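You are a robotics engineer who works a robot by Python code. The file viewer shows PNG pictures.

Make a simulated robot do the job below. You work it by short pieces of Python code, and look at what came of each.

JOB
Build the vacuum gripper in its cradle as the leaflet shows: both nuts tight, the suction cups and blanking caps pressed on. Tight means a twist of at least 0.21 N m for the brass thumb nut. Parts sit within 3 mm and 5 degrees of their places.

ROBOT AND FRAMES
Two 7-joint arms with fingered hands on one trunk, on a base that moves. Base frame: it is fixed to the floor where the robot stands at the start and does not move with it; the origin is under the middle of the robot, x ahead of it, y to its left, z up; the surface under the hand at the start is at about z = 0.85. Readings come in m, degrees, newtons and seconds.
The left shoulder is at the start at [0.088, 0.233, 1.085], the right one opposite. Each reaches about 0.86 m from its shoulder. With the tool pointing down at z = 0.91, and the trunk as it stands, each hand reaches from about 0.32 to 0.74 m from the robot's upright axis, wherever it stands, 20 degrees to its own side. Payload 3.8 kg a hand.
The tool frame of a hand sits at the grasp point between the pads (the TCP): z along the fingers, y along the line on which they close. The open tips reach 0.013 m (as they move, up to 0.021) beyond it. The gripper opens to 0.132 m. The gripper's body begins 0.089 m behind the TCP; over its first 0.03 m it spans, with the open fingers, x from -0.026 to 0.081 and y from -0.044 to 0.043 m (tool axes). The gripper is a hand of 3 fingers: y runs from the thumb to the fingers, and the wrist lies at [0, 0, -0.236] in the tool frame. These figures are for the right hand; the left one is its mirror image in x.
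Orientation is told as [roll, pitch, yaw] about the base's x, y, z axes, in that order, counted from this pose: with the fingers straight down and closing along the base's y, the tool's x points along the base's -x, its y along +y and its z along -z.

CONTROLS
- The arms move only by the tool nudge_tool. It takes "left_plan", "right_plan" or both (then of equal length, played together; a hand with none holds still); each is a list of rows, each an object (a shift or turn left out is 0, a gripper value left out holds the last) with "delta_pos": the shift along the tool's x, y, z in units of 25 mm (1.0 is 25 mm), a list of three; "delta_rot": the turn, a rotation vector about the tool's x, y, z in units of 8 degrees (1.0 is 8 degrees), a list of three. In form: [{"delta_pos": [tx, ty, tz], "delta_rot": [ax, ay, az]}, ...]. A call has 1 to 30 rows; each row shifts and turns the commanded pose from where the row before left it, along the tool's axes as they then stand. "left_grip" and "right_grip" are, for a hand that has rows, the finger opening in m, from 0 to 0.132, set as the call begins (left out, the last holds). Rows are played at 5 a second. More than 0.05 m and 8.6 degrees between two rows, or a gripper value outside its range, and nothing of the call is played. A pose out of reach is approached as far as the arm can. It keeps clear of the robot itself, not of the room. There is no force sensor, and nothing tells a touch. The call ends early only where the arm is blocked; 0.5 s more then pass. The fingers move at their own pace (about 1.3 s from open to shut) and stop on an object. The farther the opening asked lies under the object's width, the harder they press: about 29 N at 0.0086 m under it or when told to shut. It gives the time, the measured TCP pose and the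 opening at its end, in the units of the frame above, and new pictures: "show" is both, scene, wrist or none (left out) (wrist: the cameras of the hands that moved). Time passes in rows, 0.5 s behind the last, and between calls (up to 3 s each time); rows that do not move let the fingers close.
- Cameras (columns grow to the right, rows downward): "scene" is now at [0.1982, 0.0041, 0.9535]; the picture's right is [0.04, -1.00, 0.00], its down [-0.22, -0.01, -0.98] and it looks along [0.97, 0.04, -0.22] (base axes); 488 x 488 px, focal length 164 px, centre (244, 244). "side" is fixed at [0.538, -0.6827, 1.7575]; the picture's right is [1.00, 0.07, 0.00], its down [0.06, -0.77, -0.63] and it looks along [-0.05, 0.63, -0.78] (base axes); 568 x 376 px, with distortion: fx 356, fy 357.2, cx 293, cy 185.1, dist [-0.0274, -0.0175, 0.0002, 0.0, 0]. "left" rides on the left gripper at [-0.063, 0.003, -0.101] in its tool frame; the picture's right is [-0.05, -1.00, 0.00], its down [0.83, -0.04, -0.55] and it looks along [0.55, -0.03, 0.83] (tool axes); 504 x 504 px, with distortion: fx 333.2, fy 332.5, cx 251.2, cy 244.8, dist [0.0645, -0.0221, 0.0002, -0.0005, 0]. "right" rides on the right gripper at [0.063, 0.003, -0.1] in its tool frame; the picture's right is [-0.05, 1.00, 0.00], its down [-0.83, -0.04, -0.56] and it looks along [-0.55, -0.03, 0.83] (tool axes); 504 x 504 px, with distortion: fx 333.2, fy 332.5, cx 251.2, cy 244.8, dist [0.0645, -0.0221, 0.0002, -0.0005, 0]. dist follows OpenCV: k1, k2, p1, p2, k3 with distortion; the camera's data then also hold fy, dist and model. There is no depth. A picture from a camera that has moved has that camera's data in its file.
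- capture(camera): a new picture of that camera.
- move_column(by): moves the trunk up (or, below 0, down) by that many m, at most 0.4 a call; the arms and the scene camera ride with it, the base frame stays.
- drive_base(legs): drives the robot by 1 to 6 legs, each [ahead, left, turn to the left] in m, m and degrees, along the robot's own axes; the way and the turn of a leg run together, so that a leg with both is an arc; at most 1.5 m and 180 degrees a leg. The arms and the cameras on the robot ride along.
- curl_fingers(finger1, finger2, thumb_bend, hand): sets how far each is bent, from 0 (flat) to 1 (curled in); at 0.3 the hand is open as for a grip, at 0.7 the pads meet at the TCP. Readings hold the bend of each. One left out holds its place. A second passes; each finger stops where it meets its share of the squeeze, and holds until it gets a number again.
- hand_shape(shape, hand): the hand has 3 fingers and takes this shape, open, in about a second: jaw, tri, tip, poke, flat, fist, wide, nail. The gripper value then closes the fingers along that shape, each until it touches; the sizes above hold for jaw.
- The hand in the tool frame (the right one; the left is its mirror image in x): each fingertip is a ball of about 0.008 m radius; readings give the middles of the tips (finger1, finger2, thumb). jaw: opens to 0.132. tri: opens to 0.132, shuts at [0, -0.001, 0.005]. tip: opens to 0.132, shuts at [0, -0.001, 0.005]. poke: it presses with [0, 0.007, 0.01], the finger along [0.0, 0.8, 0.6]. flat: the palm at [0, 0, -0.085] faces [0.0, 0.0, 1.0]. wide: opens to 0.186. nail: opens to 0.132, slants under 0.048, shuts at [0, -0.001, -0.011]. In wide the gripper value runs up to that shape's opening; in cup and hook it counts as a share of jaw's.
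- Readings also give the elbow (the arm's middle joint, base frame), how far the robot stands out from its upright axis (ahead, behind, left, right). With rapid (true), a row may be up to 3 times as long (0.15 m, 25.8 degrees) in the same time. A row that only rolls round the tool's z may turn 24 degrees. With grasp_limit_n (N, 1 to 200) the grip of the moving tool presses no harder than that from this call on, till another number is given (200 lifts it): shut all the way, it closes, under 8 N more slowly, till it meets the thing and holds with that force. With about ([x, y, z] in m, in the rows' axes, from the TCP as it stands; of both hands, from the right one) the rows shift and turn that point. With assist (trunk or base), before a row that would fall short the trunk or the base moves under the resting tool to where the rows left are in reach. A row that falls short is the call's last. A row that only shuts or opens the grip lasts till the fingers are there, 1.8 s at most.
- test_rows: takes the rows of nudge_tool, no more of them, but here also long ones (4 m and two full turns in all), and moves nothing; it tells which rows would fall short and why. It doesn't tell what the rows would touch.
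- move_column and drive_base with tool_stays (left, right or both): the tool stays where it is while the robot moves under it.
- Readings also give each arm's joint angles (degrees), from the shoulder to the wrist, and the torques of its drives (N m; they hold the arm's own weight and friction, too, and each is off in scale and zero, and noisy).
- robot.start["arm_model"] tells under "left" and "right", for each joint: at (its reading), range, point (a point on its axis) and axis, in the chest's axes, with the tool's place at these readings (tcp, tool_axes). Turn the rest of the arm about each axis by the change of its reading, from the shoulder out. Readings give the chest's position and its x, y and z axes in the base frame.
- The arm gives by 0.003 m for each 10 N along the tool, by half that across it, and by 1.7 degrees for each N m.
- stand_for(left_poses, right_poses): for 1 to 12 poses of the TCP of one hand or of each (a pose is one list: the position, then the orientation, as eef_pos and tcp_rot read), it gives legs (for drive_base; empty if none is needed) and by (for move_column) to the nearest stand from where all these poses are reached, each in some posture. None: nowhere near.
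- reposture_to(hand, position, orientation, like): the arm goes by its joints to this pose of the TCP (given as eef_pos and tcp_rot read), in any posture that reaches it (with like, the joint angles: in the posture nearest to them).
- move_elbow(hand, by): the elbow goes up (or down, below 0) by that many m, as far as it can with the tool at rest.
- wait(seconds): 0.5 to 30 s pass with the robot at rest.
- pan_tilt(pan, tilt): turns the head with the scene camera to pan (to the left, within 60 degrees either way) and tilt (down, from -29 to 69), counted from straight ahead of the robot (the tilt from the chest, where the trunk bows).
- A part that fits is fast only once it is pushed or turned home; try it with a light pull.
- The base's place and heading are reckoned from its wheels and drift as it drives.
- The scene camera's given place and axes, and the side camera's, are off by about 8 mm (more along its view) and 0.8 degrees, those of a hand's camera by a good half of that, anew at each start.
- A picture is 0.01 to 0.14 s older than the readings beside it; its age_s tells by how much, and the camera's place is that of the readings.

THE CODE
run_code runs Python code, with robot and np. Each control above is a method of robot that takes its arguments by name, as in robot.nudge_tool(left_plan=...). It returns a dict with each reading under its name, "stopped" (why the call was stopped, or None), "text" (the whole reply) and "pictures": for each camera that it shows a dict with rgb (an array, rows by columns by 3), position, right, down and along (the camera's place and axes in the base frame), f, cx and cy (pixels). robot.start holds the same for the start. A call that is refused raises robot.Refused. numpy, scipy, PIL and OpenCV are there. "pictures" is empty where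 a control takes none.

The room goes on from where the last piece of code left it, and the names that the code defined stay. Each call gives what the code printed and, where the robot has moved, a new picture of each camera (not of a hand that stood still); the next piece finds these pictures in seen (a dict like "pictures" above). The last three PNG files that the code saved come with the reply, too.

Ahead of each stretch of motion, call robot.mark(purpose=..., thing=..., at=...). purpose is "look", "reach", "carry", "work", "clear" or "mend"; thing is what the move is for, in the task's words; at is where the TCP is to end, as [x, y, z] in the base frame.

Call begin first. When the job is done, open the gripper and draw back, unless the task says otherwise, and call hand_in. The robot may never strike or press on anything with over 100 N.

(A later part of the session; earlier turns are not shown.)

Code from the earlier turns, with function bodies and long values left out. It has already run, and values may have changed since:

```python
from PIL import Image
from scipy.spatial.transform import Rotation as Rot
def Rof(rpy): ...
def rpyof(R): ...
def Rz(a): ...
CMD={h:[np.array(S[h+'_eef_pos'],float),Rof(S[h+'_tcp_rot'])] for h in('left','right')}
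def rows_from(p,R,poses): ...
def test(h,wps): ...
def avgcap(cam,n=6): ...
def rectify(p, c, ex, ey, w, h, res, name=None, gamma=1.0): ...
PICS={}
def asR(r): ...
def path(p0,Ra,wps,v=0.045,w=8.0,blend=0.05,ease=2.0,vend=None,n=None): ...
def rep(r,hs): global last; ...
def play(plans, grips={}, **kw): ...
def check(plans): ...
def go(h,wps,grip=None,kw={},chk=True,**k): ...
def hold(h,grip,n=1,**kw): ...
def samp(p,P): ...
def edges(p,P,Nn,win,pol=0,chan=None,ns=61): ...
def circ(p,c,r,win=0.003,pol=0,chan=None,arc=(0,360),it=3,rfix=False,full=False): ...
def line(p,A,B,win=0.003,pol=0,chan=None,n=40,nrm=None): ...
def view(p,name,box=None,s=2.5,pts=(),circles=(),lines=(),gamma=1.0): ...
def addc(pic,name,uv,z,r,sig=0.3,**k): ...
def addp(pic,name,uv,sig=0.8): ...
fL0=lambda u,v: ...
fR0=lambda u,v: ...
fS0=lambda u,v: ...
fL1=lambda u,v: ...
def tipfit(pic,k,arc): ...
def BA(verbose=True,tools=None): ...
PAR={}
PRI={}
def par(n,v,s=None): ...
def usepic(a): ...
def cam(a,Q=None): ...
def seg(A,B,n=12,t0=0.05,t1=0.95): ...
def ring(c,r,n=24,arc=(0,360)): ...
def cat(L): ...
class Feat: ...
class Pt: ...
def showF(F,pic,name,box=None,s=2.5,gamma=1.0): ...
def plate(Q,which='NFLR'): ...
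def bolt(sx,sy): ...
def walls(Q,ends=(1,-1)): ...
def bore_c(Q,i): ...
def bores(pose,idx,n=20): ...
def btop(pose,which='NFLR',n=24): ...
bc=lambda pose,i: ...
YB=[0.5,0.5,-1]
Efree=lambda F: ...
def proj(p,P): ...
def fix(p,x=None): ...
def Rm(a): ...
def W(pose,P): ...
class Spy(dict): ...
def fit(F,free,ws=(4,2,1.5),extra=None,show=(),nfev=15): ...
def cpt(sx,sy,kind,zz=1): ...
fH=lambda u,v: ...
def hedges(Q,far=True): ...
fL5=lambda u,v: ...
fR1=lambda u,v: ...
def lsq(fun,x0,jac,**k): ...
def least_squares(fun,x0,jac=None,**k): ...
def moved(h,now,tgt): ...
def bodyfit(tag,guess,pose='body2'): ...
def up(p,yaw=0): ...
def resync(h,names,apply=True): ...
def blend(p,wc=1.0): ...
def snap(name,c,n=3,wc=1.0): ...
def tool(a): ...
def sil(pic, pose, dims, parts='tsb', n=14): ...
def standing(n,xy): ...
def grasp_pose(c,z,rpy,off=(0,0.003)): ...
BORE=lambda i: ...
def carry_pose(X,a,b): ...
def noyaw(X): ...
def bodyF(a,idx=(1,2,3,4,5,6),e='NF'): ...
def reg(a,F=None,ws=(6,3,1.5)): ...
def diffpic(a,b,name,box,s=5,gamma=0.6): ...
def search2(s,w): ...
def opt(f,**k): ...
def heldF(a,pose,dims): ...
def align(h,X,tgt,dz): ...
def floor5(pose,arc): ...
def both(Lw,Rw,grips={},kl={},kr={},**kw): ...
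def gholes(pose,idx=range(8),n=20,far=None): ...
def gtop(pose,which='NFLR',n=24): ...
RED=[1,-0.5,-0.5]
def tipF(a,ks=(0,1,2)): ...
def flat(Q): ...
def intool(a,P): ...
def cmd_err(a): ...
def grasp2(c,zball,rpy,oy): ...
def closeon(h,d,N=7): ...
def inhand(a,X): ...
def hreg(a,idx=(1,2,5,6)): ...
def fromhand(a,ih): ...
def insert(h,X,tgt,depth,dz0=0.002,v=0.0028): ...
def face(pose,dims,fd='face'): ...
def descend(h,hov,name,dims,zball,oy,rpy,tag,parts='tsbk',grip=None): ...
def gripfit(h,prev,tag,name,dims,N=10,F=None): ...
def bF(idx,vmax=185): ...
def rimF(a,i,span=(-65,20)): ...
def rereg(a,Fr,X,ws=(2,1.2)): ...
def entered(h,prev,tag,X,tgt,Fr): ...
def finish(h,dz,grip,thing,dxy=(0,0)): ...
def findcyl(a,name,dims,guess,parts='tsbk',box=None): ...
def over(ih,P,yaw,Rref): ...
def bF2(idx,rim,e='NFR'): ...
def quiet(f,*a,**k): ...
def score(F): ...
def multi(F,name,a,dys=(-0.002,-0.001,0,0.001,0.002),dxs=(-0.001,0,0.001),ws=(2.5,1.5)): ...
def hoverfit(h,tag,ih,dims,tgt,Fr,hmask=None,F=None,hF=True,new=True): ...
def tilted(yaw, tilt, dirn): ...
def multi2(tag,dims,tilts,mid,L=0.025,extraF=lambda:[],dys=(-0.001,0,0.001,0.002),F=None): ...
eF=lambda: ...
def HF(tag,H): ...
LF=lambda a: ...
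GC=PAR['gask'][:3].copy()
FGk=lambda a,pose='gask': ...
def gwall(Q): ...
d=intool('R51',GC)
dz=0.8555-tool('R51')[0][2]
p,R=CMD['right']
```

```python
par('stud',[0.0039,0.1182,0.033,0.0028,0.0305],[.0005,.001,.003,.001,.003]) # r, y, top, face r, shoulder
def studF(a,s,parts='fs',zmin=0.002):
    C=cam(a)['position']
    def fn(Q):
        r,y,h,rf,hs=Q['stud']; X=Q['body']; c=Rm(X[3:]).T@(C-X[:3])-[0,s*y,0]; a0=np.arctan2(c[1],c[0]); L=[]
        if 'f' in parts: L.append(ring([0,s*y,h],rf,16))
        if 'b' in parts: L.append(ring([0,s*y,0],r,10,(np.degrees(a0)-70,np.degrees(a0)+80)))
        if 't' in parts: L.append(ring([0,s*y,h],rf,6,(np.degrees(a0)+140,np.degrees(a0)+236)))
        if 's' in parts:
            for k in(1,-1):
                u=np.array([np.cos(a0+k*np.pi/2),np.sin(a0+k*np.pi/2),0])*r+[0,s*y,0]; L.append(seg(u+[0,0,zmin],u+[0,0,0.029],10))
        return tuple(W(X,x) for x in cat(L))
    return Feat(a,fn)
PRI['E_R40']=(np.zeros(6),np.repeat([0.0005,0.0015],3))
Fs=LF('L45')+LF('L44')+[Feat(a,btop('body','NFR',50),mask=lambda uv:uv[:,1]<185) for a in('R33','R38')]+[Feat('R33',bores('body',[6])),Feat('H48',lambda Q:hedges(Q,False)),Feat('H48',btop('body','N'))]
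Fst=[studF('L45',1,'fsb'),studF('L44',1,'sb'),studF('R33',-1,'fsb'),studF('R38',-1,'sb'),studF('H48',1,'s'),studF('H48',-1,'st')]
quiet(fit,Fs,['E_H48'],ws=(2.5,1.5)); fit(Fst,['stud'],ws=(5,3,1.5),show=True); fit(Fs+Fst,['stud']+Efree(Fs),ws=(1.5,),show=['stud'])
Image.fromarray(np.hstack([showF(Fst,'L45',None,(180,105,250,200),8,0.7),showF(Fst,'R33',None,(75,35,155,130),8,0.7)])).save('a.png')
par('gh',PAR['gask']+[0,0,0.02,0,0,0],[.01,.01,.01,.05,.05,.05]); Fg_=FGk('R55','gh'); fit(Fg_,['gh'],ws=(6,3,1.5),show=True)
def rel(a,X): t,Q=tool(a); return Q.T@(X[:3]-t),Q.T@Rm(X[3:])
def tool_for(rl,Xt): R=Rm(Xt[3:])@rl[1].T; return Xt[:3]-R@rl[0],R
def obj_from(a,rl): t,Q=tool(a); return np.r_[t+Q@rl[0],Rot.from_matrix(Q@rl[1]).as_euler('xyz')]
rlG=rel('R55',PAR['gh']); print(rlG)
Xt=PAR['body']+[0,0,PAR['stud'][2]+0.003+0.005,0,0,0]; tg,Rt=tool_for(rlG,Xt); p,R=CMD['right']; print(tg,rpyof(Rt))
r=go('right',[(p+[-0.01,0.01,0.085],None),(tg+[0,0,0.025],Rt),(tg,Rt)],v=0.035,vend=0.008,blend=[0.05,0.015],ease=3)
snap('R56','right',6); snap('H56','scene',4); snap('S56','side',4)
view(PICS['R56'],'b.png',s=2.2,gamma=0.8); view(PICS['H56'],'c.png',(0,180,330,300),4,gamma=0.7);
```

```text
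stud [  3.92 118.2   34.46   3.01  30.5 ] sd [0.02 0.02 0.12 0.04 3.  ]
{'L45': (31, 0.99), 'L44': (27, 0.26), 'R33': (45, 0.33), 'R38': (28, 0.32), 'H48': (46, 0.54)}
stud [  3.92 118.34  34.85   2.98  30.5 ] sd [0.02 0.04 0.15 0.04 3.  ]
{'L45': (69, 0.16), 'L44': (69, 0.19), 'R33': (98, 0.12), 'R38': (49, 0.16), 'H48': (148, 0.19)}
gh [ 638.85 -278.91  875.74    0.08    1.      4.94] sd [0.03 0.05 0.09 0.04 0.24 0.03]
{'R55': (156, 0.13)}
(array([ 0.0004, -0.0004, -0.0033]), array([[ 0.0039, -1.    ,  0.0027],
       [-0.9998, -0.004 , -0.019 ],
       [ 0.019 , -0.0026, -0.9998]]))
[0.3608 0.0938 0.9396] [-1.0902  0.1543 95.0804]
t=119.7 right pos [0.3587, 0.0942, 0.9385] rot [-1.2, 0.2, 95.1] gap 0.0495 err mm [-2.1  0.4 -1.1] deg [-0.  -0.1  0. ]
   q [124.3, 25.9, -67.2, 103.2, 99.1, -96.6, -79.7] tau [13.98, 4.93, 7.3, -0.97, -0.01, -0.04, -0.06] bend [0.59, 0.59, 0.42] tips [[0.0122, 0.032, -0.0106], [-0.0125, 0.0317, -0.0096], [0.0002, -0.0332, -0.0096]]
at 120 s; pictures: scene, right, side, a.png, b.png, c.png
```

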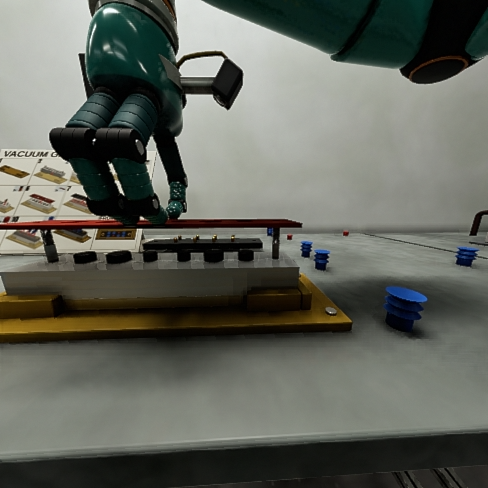

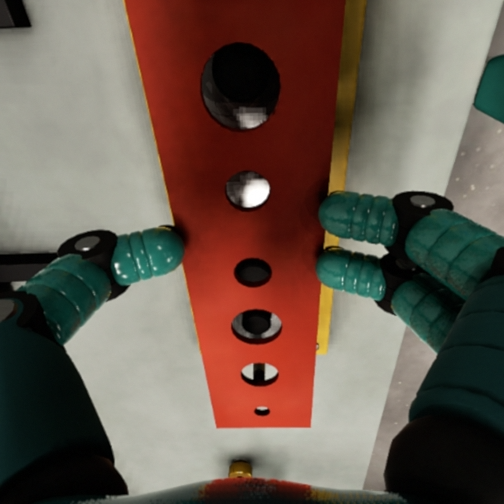

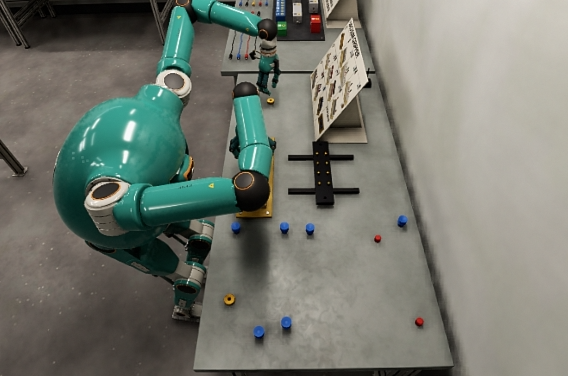

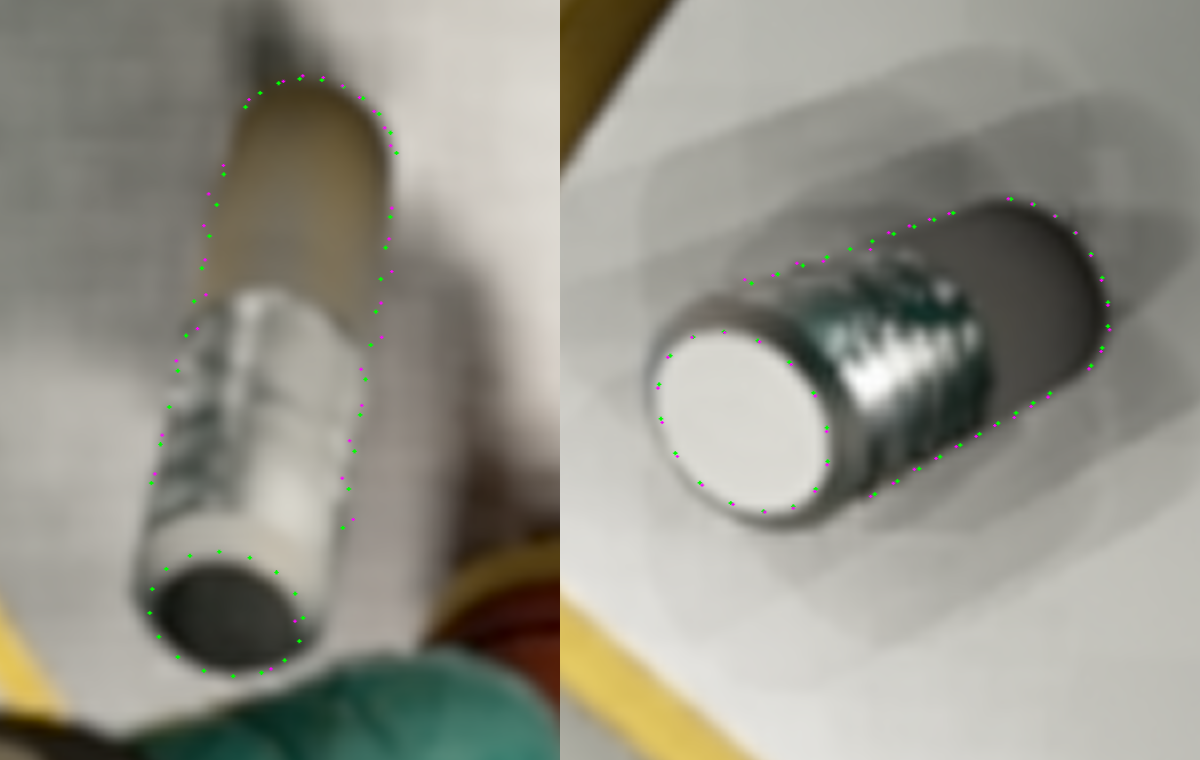

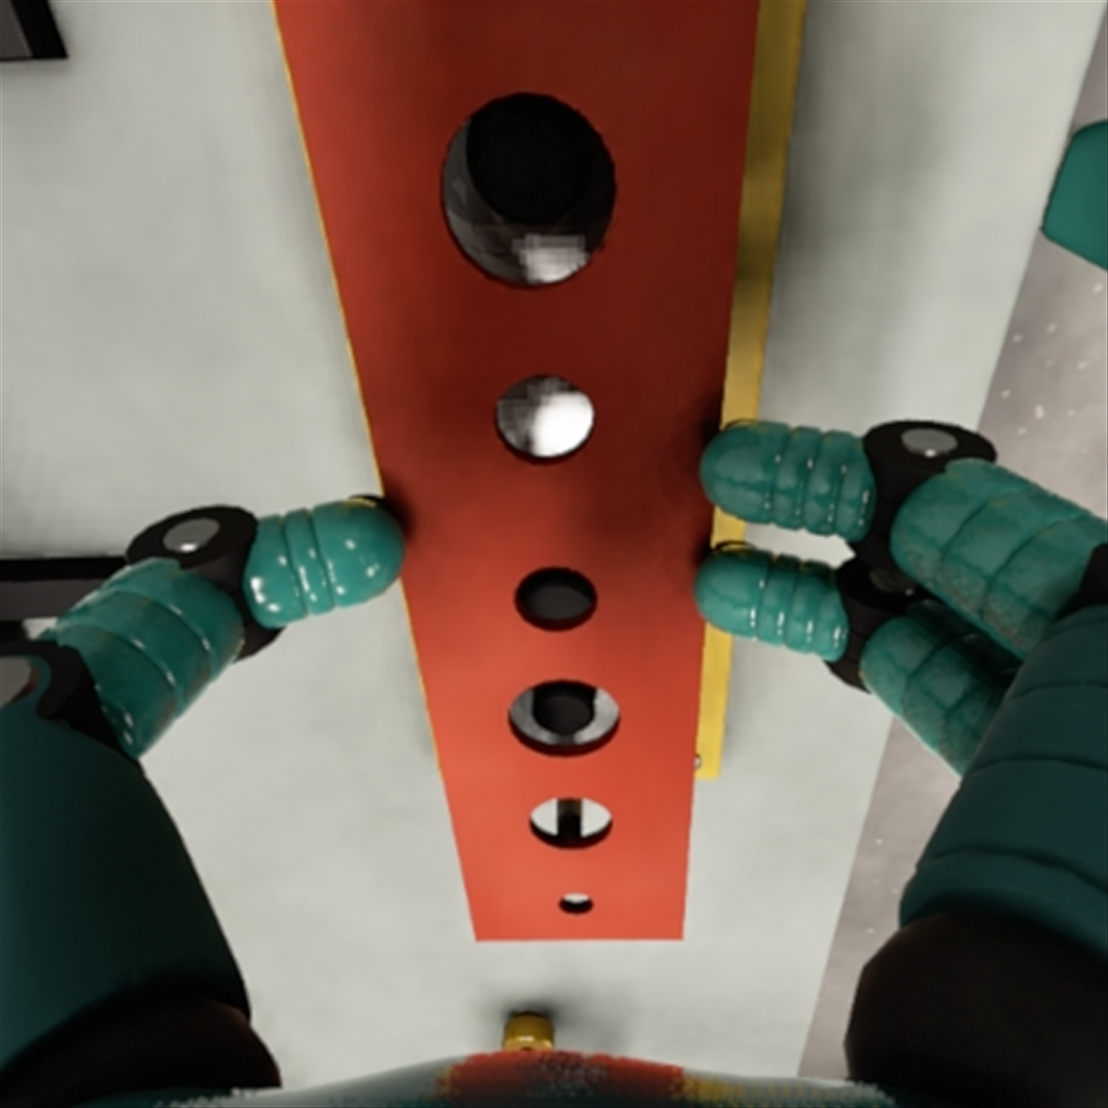

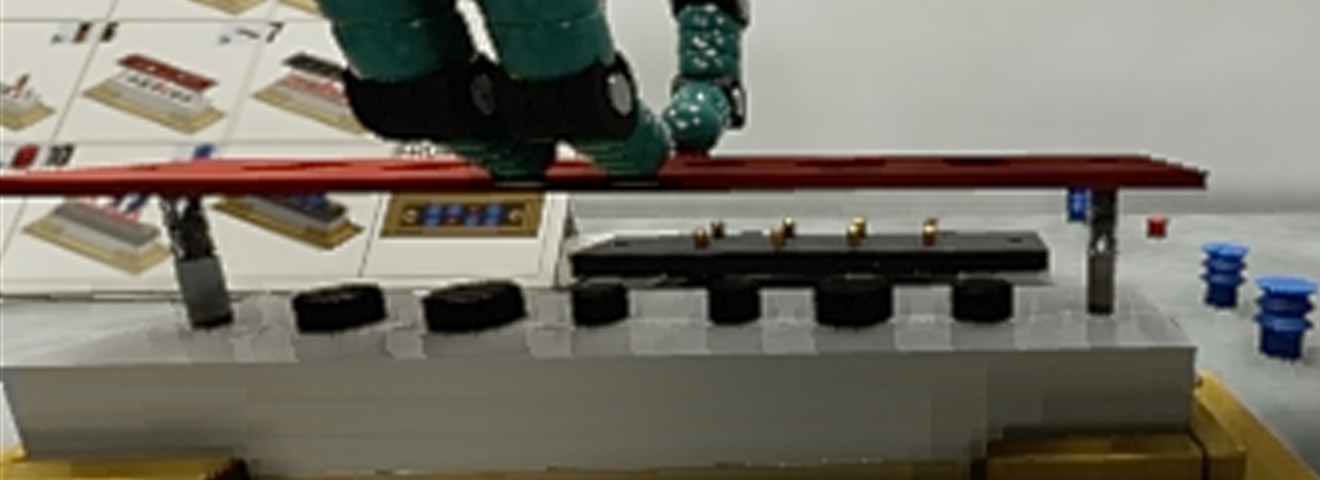

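```python
PAR['gd'][2]=0.003
def plateL(Q,s=-1,a=0.0,b=0.007): return tuple(W(Q['crad'],x) for x in seg([s*(Q['cd'][0]-a),Q['cd'][1],0],[s*(Q['cd'][0]-b),Q['cd'][1],0],5,.2,.9))
def gside(pose,dims='gd',nend=5):
    def fn(Q):
        w,l,t=Q[dims][:3]; return tuple(W(Q[pose],a) for a in cat([seg([-w,-l,-t],[-w,l,-t],40),seg([w,-l,0],[w,0,0],12),seg([-w,-l,0],[w,-l,0],10,.1,.9),seg([-w,-l,-t],[-w,-l,0],nend,.3,.7)]))
    return fn
def Hreg(H): return [Feat(H,lambda Q:hedges(Q,False)),Feat(H,btop('body','N')),Feat(H,btop('body','v')),studF(H,1,'s'),studF(H,-1,'s')]
def gfit(R_,H,guess,extraF=(),far=True):
    par('gh',guess,[.003,.003,.003,.02,.03,.02])
    Fc=[Feat(R_,lambda Q:plate(Q,'N'),chan=YB,mask=lambda uv:uv[:,0]>318),Feat(R_,plateL,chan=YB)]+list(extraF)
    quiet(fit,Fc,['E_'+R_],ws=(4,2)); Fh=Hreg(H); quiet(fit,Fh,['E_'+H],ws=(2.5,1.5))
    Fg_=FGk(R_,'gh'); quiet(fit,Fg_,['gh'],ws=(6,3,1.5)); print('hand only',(PAR['gh']-PAR['body'])*([1000]*3+[57.3]*3))
    Fs=[Feat(H,gside('gh'),chan=RED,sig=0.6)]; F=Fc+Fh+Fg_+Fs
    fit(F,['gh','E_'+R_,'E_'+H],ws=(2,1.5),show=True); print('gasket - body',(PAR['gh']-PAR['body'])*([1000]*3+[57.3]*3))
    for s in(1,-1): print('hole - stud top',(W(PAR['gh'],[0,s*0.1183,-0.003])-W(PAR['body'],[0,s*0.1183,PAR['stud'][2]]))*1000)
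    return F
sF=studF('R56',1,'s'); sF.mask=lambda uv:(uv[:,1]>365)&(uv[:,1]<378)
F=gfit('R56','H56',obj_from('R56',rlG),[sF])
showF(F,'R56','a.png',(180,230,360,440),5.5,gamma=0.7); showF(F,'H56','b.png',(200,205,320,275),10,gamma=0.7); showF(F,'H56','c.png',(0,205,120,275),10,gamma=0.7);
```

```text
hand only [-1.6759 -0.2372 42.5694 -0.2314 -0.8932  0.1057]
gh [359.35  93.75 941.74  -0.13  -0.45   4.95] sd [0.13 0.32 0.13 0.06 0.2  0.05]
E_R56 [ 0.35 -0.58  1.2   0.03  0.05  0.06] sd [0.25 0.34 0.25 0.05 0.06 0.05]
E_H56 [-0.13 -0.08 -0.48  0.07 -0.09 -0.02] sd [0.24 0.22 0.17 0.07 0.06 0.03]
{'R56': (187, 0.18), 'H56': (191, 0.38)}
gasket - body [-1.7886  0.3949 41.6288 -0.1339 -0.4504  0.0927]
hole - stud top [-1.9527  0.3738  3.4993]
hole - stud top [-1.5759  0.4068  4.0522]
at 120 s; pictures: a.png, b.png, c.png
```

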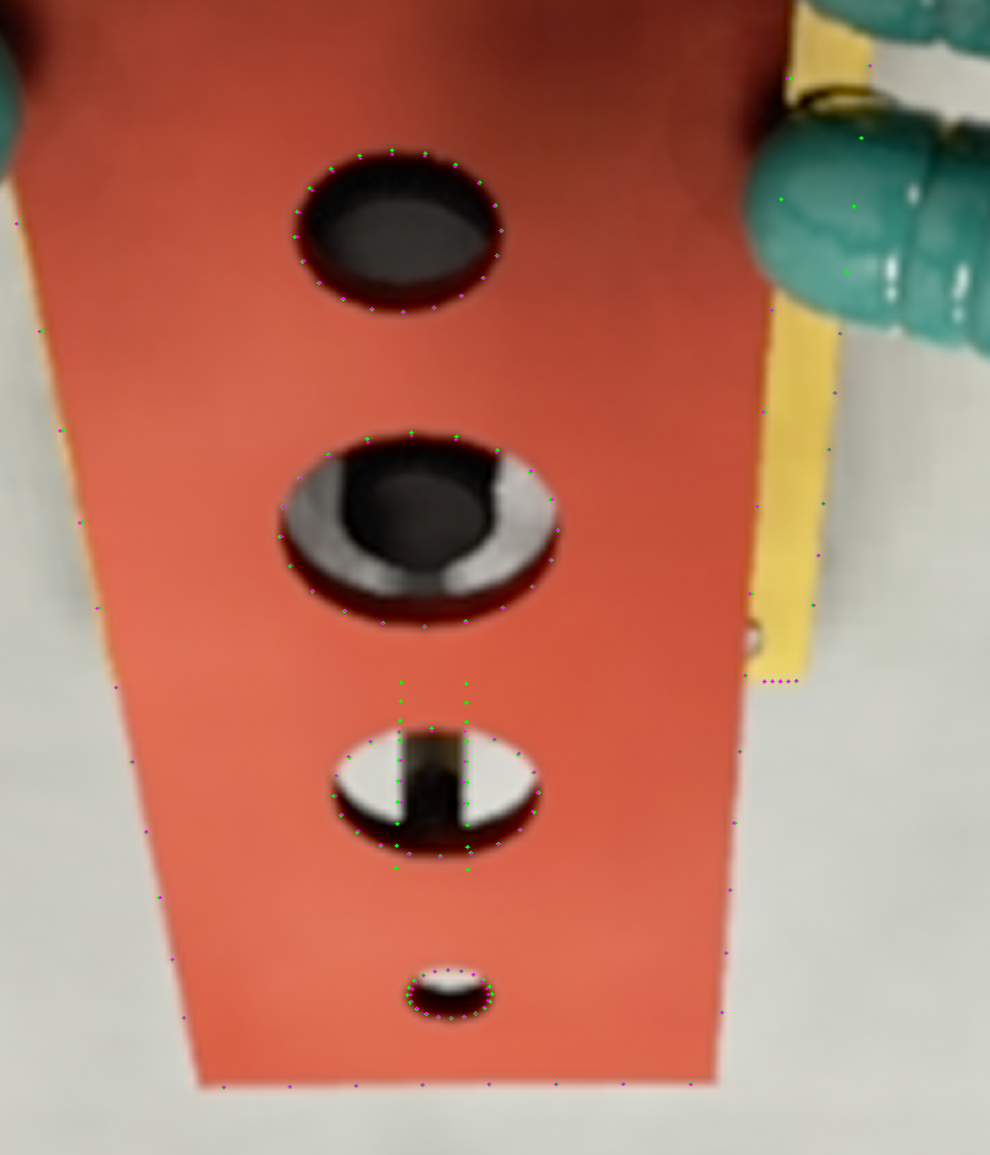

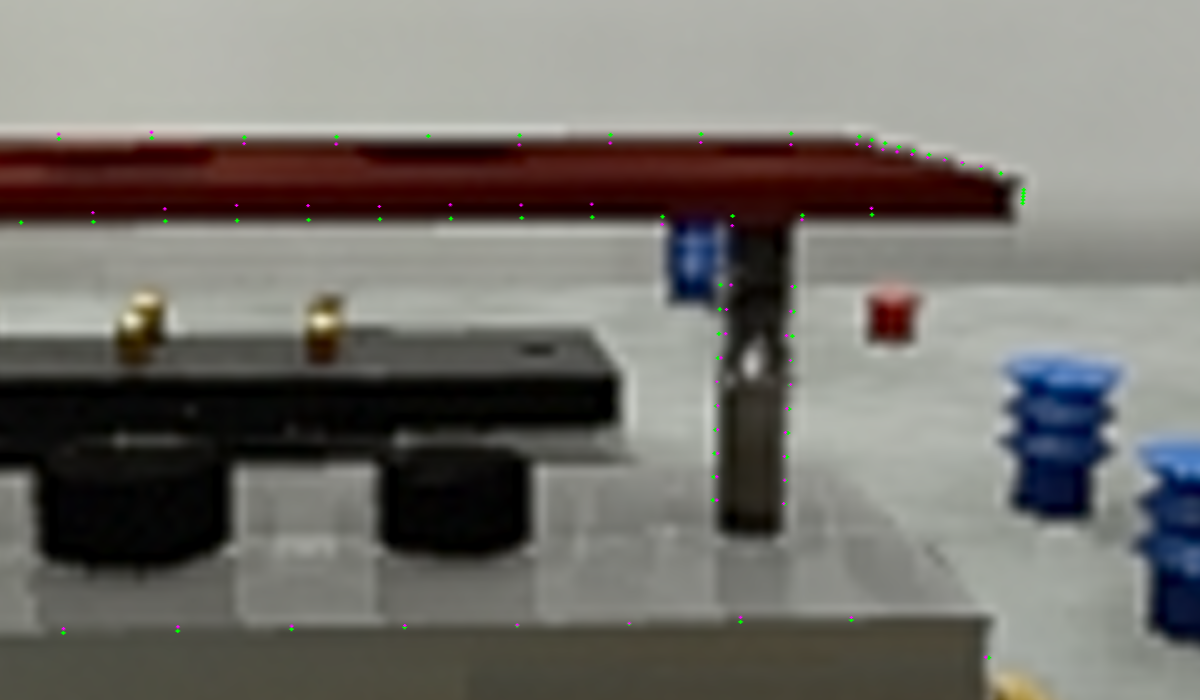

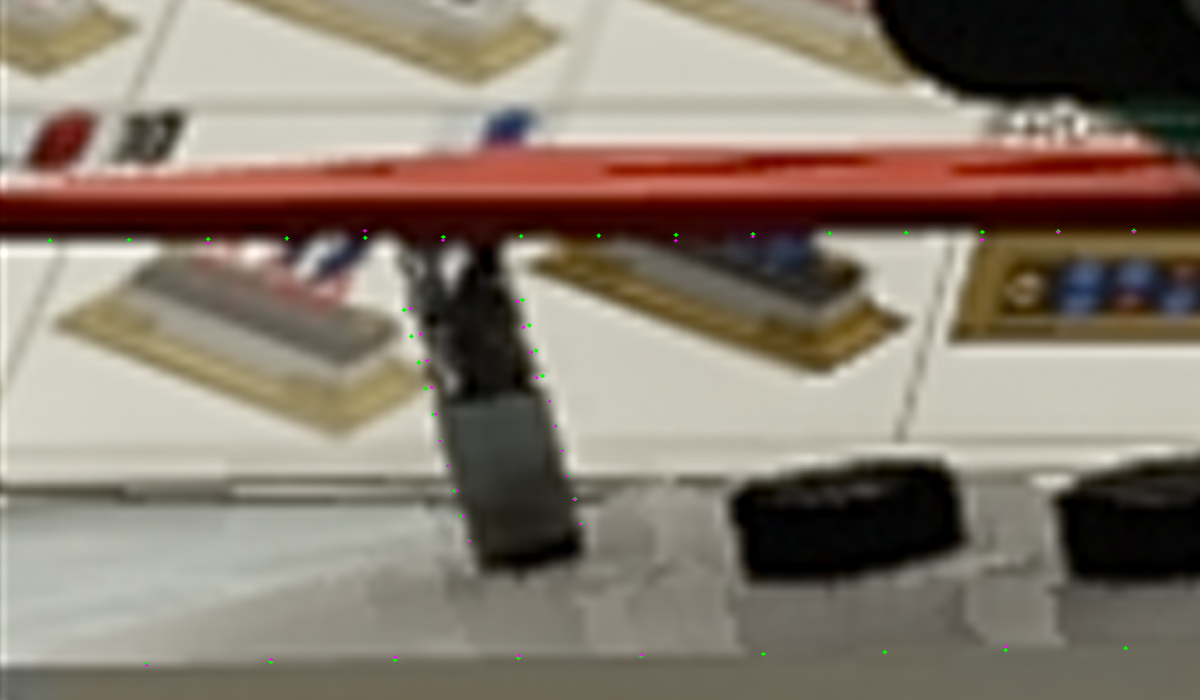

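```python
X=PAR['gh']+[0,0.0002,0,0,0,0]; rlG=rel('R56',PAR['gh']); hs=PAR['stud'][2]
def at(h,X,dz): return moved(h,X,PAR['body']+[0,0,dz,0,0,0])
a=at('right',X,hs+0.003+0.0018); b=at('right',X,hs+0.003-0.0055)
r=play({'right':path(*CMD['right'],[a],v=0.002,w=1,ease=1)+path(*a,[b],v=0.002,ease=1)})
snap('R57','right',4); snap('H57','scene',4)
diffpic('R56','R57','a.png',(180,230,360,440),3.4,gamma=0.7); view(PICS['H57'],'c.png',(0,180,330,300),4,gamma=0.7);
```

```text
t=121.8 right pos [0.361, 0.0934, 0.9303] rot [-0.8, 0.2, 95.2] gap 0.0495 err mm [-1.6  0.2 -0. ] deg [-0.2 -0.2  0.2]
   q [124.4, 26.3, -68.4, 103.2, 99.3, -95.4, -80.3] tau [13.78, 5.11, 6.79, -0.68, -0.19, 0.16, 0.02] bend [0.59, 0.59, 0.42] tips [[0.0122, 0.032, -0.0106], [-0.0125, 0.0317, -0.0096], [0.0002, -0.0332, -0.0096]]
at 122 s; pictures: scene, right, side, a.png, c.png
```

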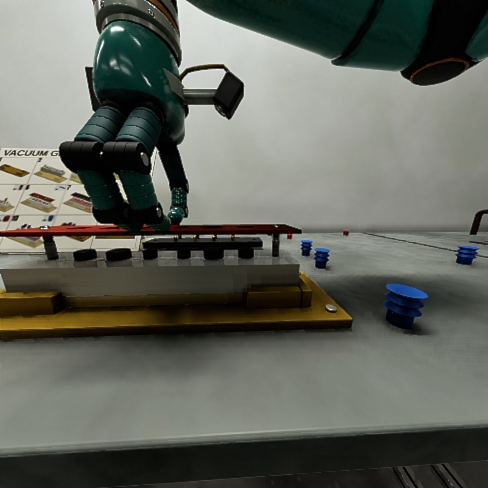

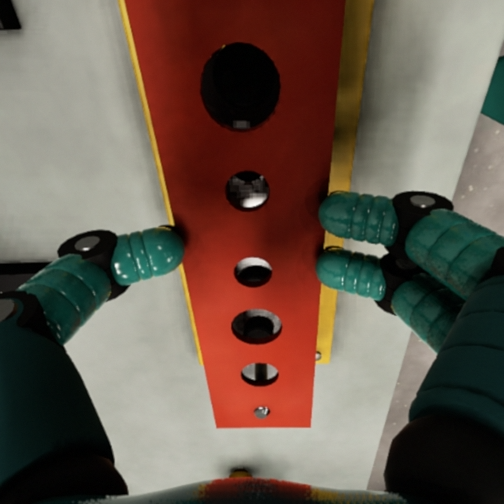

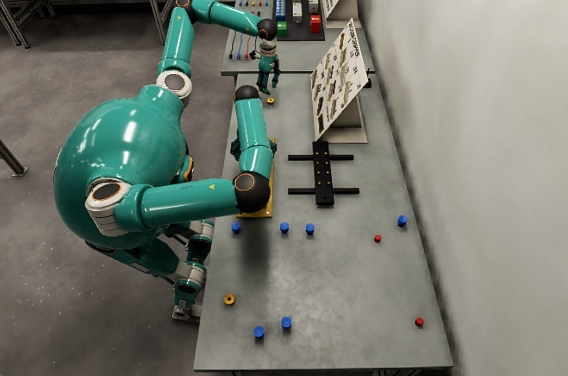

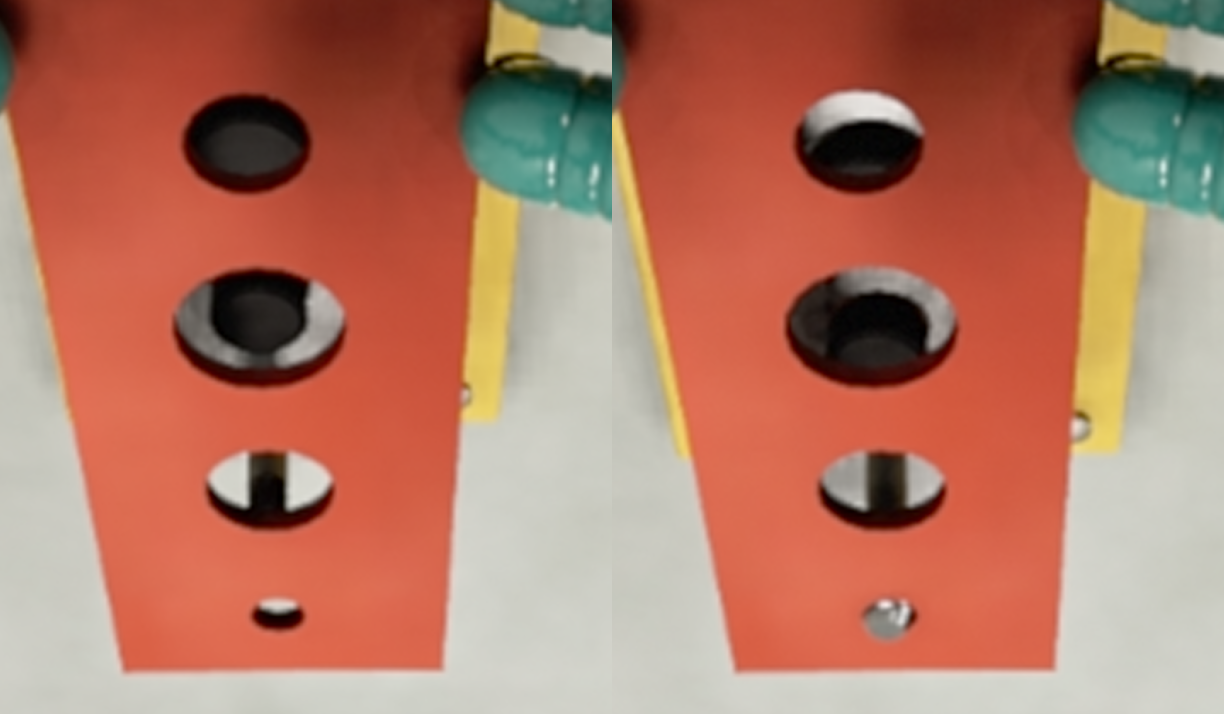

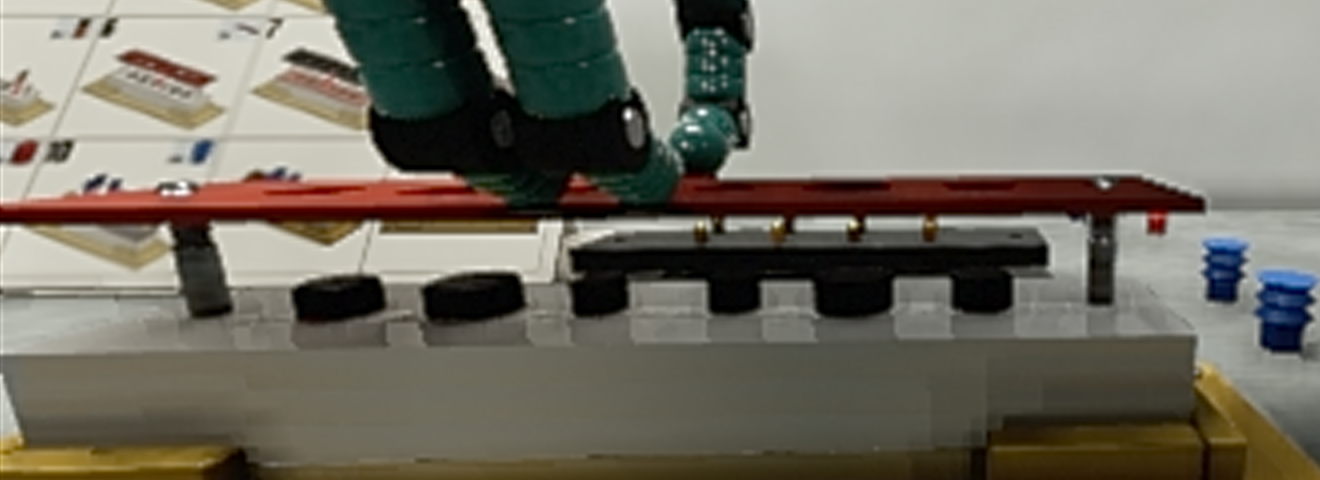

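```python
p,R=CMD['right']
r=go('right',[(p+[0,0,-(hs-0.0055-0.0008)],None)],v=0.006,vend=0.002,ease=2)
snap('R58','right',4); snap('H58','scene',4)
view(PICS['R58'],'a.png',(110,0,400,504),2.2,gamma=0.7); view(PICS['H58'],'c.png',(0,190,330,300),4,gamma=0.7);
```

```text
t=123.5 right pos [0.3606, 0.0933, 0.9015] rot [-0.6, 0.1, 95.1] gap 0.0495 err mm [-2.   0.1 -0.3] deg [-0.1  0.   0.1]
   q [121.8, 25.8, -70.5, 104.2, 96.2, -93.5, -79.9] tau [13.46, 3.96, 6.86, -0.31, -0.21, 0.11, -0.03] bend [0.59, 0.59, 0.42] tips [[0.0122, 0.032, -0.0106], [-0.0125, 0.0317, -0.0096], [0.0002, -0.0332, -0.0096]]
at 124 s; pictures: scene, right, side, a.png, c.png
```

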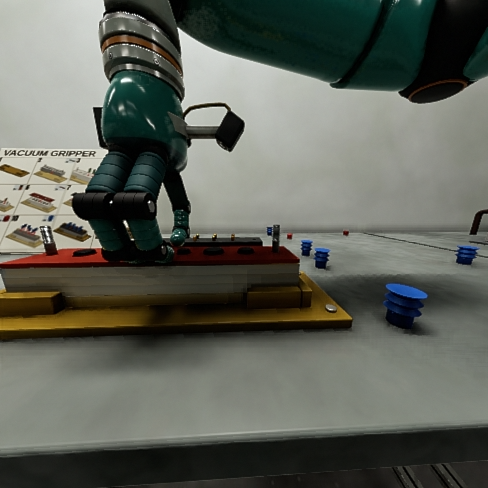

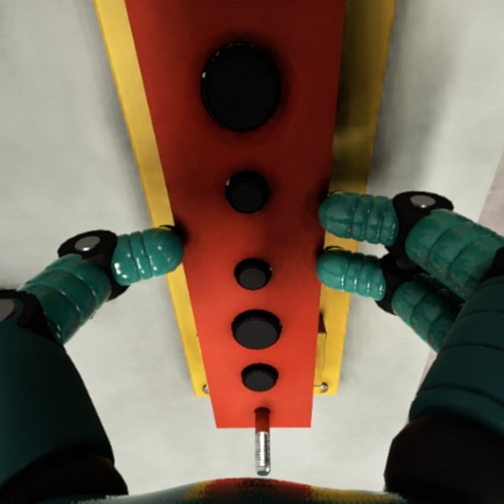

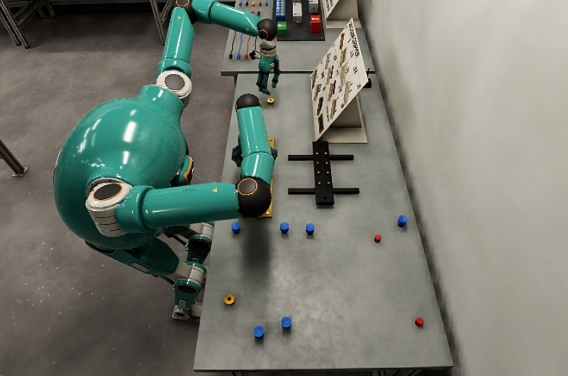

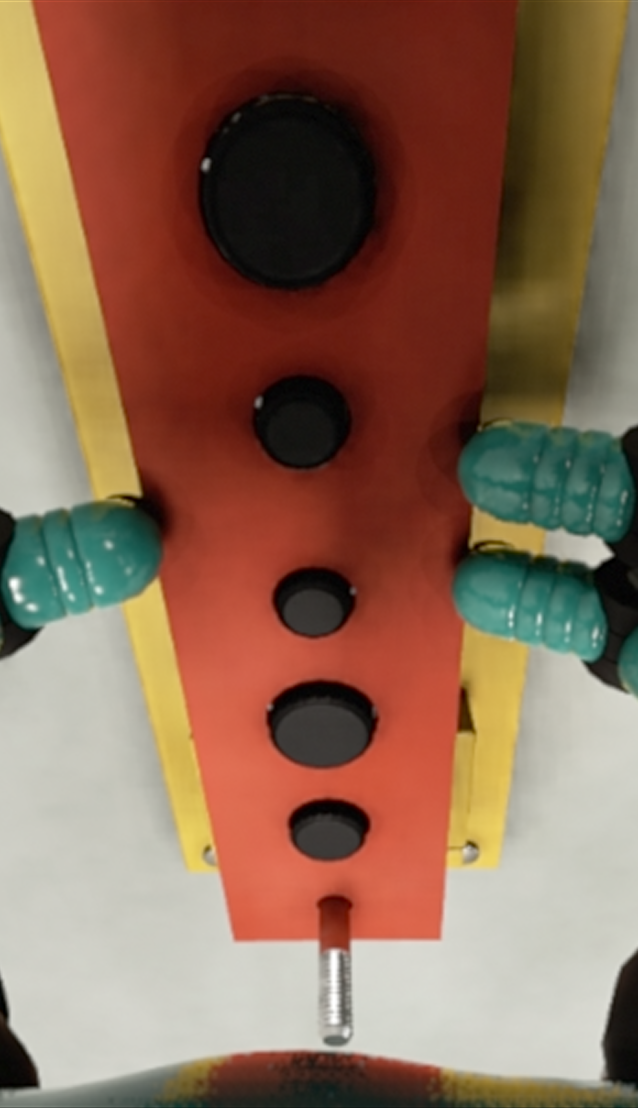

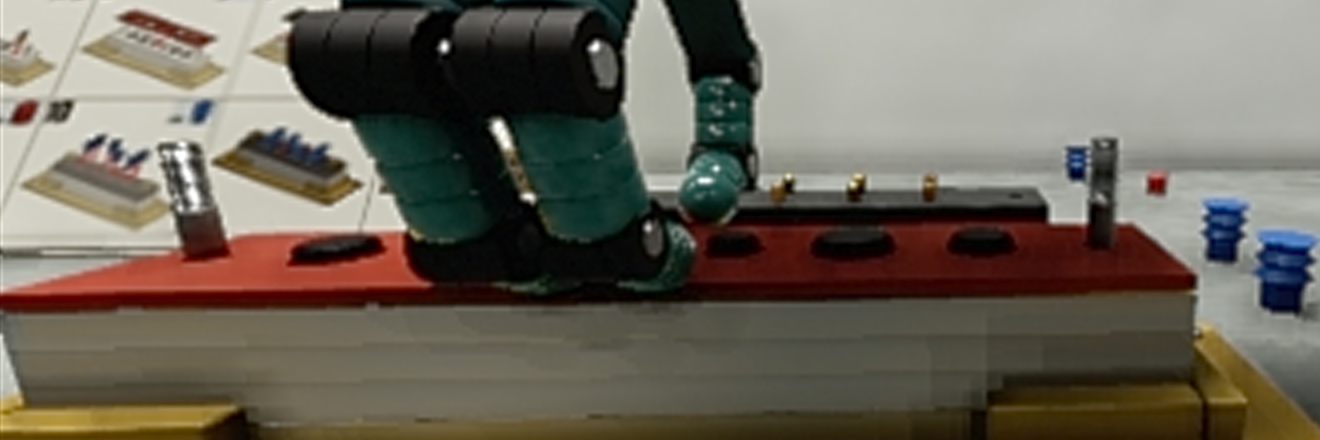

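```python
p,R=CMD['right']
r=go('right',[(p+[0,0,-0.0008],None)],n=1)
robot.mark(purpose='clear',thing='gasket',at=list(p+[0,0,0.05]))
r=hold('right',0.074,grasp_limit_n=200)
CC=(PAR['lm_covL']+PAR['lm_covR'])/2; dv=PAR['lm_covL']-PAR['lm_covR']; yawC=np.degrees(np.arctan2(dv[1],dv[0])); print(CC,yawC,np.linalg.norm(dv))
robot.mark(purpose='reach',thing='cover plate',at=list(CC))
r=go('right',[(p+[0,0,0.065],None),(CC+[-0.02,0,0.085],[0,0,yawC]),(CC+[0,0,0.06],[0,0,yawC])],v=0.04,vend=0.012,blend=0.03)
r=robot.hand_shape(shape='jaw',hand='right'); rep(r,['right'])
snap('R59','right',5); snap('H59','scene',4); snap('S59','side',4)
view(PICS['R59'],'a.png',s=2.2,gamma=0.6); view(PICS['H59'],'c.png',(0,190,330,300),4,gamma=0.7);
```

```text
t=123.9 right pos [0.3616, 0.0936, 0.8996] rot [-0.8, 0.1, 95.1] gap 0.0494 err mm [-1.   0.4 -1.4] deg [-0.1 -0.2  0.1]
   q [121.7, 25.8, -70.5, 104.2, 96.1, -93.5, -79.9] tau [13.34, 3.72, 6.73, -0.42, 0.04, 0.11, -0.04] bend [0.59, 0.59, 0.42] tips [[0.0122, 0.032, -0.0106], [-0.0125, 0.0317, -0.0096], [0.0002, -0.0332, -0.0096]]
t=125.4 right pos [0.3615, 0.0936, 0.8995] rot [-0.8, 0.2, 95.1] gap 0.0725 err mm [-1.1  0.4 -1.5] deg [-0.2 -0.2  0.1]
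   q [121.7, 25.8, -70.5, 104.3, 96.1, -93.5, -79.9] tau [13.81, 4.27, 6.69, -0.6, -0.08, 0.04, 0.0] bend [0.48, 0.48, 0.48] tips [[0.0112, 0.0447, 0.0047], [-0.0119, 0.0448, 0.0054], [-0.0005, -0.0458, 0.0051]]
[0.5795 0.1121 0.8794] 94.9817580293963 0.2362145101156135
t=127.9 right pos [0.5794, 0.112, 0.9387] rot [-0.1, 0.1, 95.1] gap 0.0726 err mm [-0.1 -0.1 -0.7] deg [-0.1 -0.1  0.1]
   q [128.0, 10.1, -69.9, 36.6, 91.7, -98.3, -130.6] tau [17.08, 6.47, 4.03, -0.01, -0.17, 0.04, 0.05] bend [0.47, 0.48, 0.48] tips [[0.0112, 0.0447, 0.0047], [-0.0119, 0.0448, 0.0054], [-0.0005, -0.0458, 0.0051]]
t=128.8 right pos [0.5794, 0.1117, 0.9392] rot [-0.2, 0.1, 95.1] gap 0.1315 err mm [-0.1 -0.4 -0.2] deg [-0.1 -0.2  0.1]
   q [128.0, 10.2, -69.9, 36.8, 91.7, -98.3, -130.5] tau [17.35, 6.32, 4.2, -0.02, -0.08, 0.02, -0.01] bend [0.31, 0.31, 0.31] tips [[0.0116, 0.0732, 0.0058], [-0.0118, 0.0734, 0.0059], [0.0, -0.0738, 0.0046]]
at 129 s; pictures: scene, right, side, a.png, c.png
```

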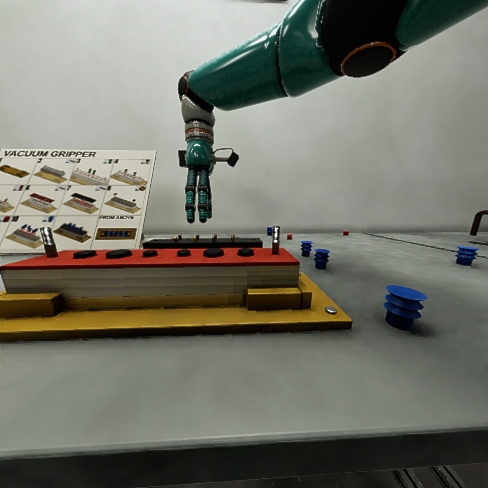

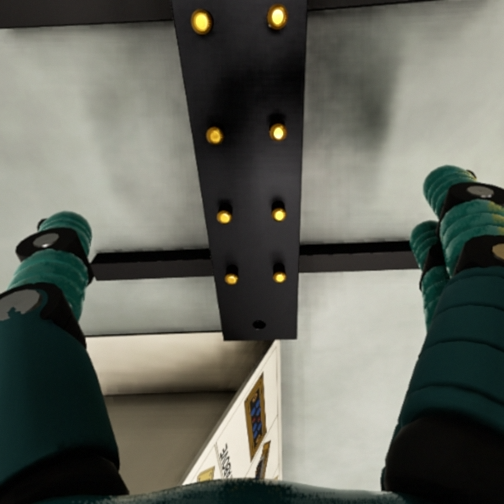

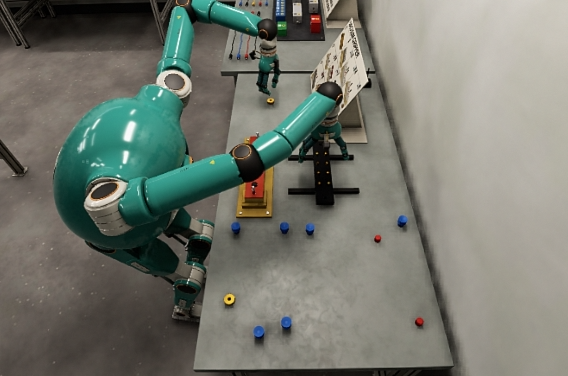

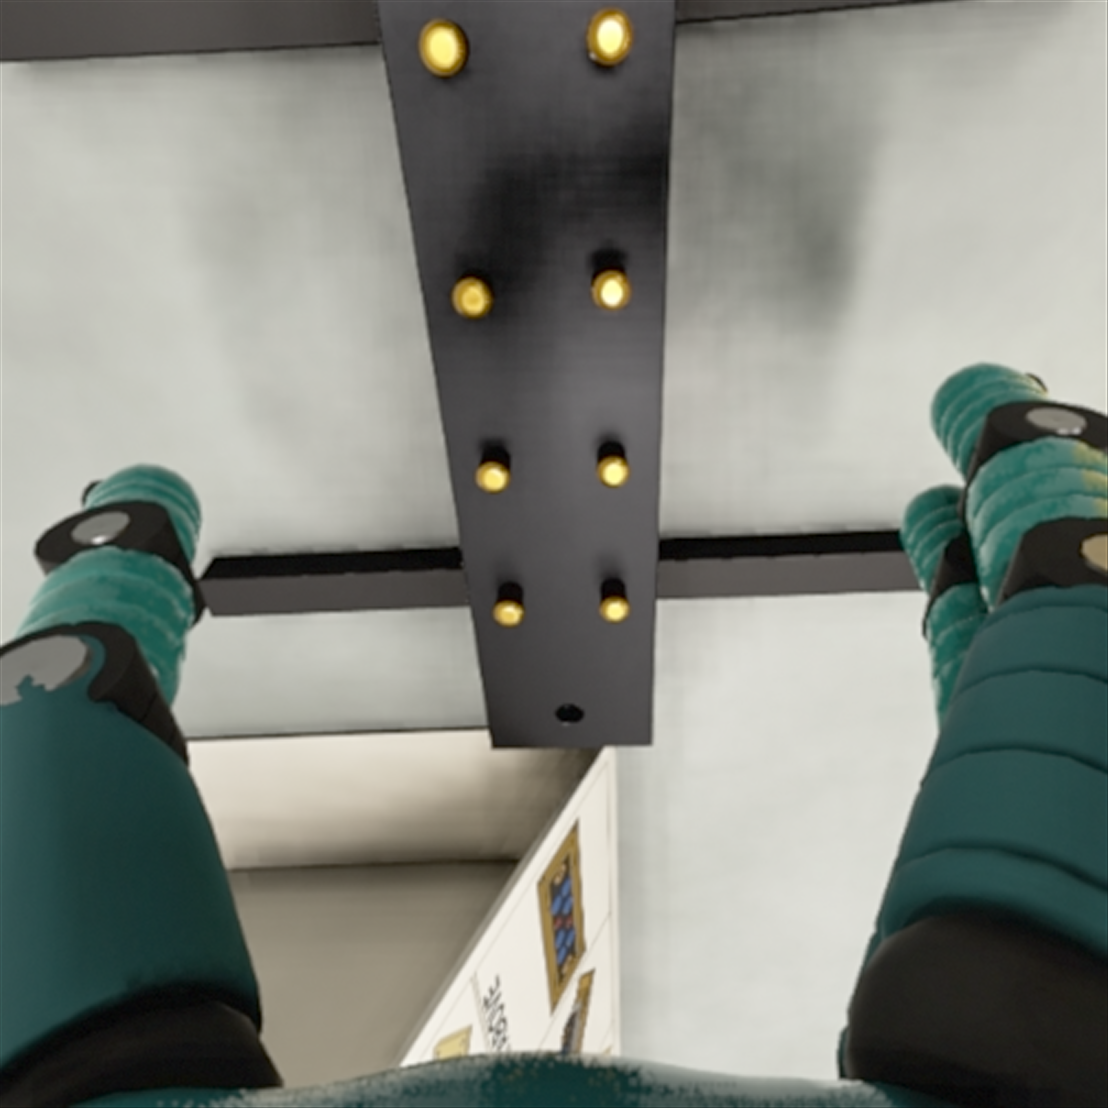

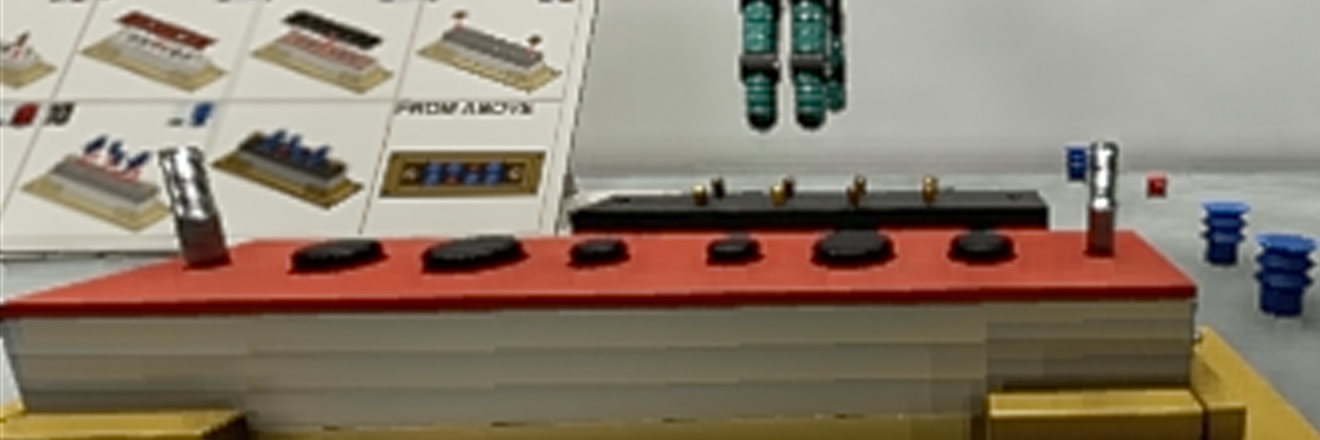

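```python
import inspect
view(cam('R59'),'a.png',s=2); view(cam('H59'),'b.png',s=2); view(cam('S59'),'c.png',s=2)
```

```text
at 129 s; pictures: a.png, b.png, c.png
```

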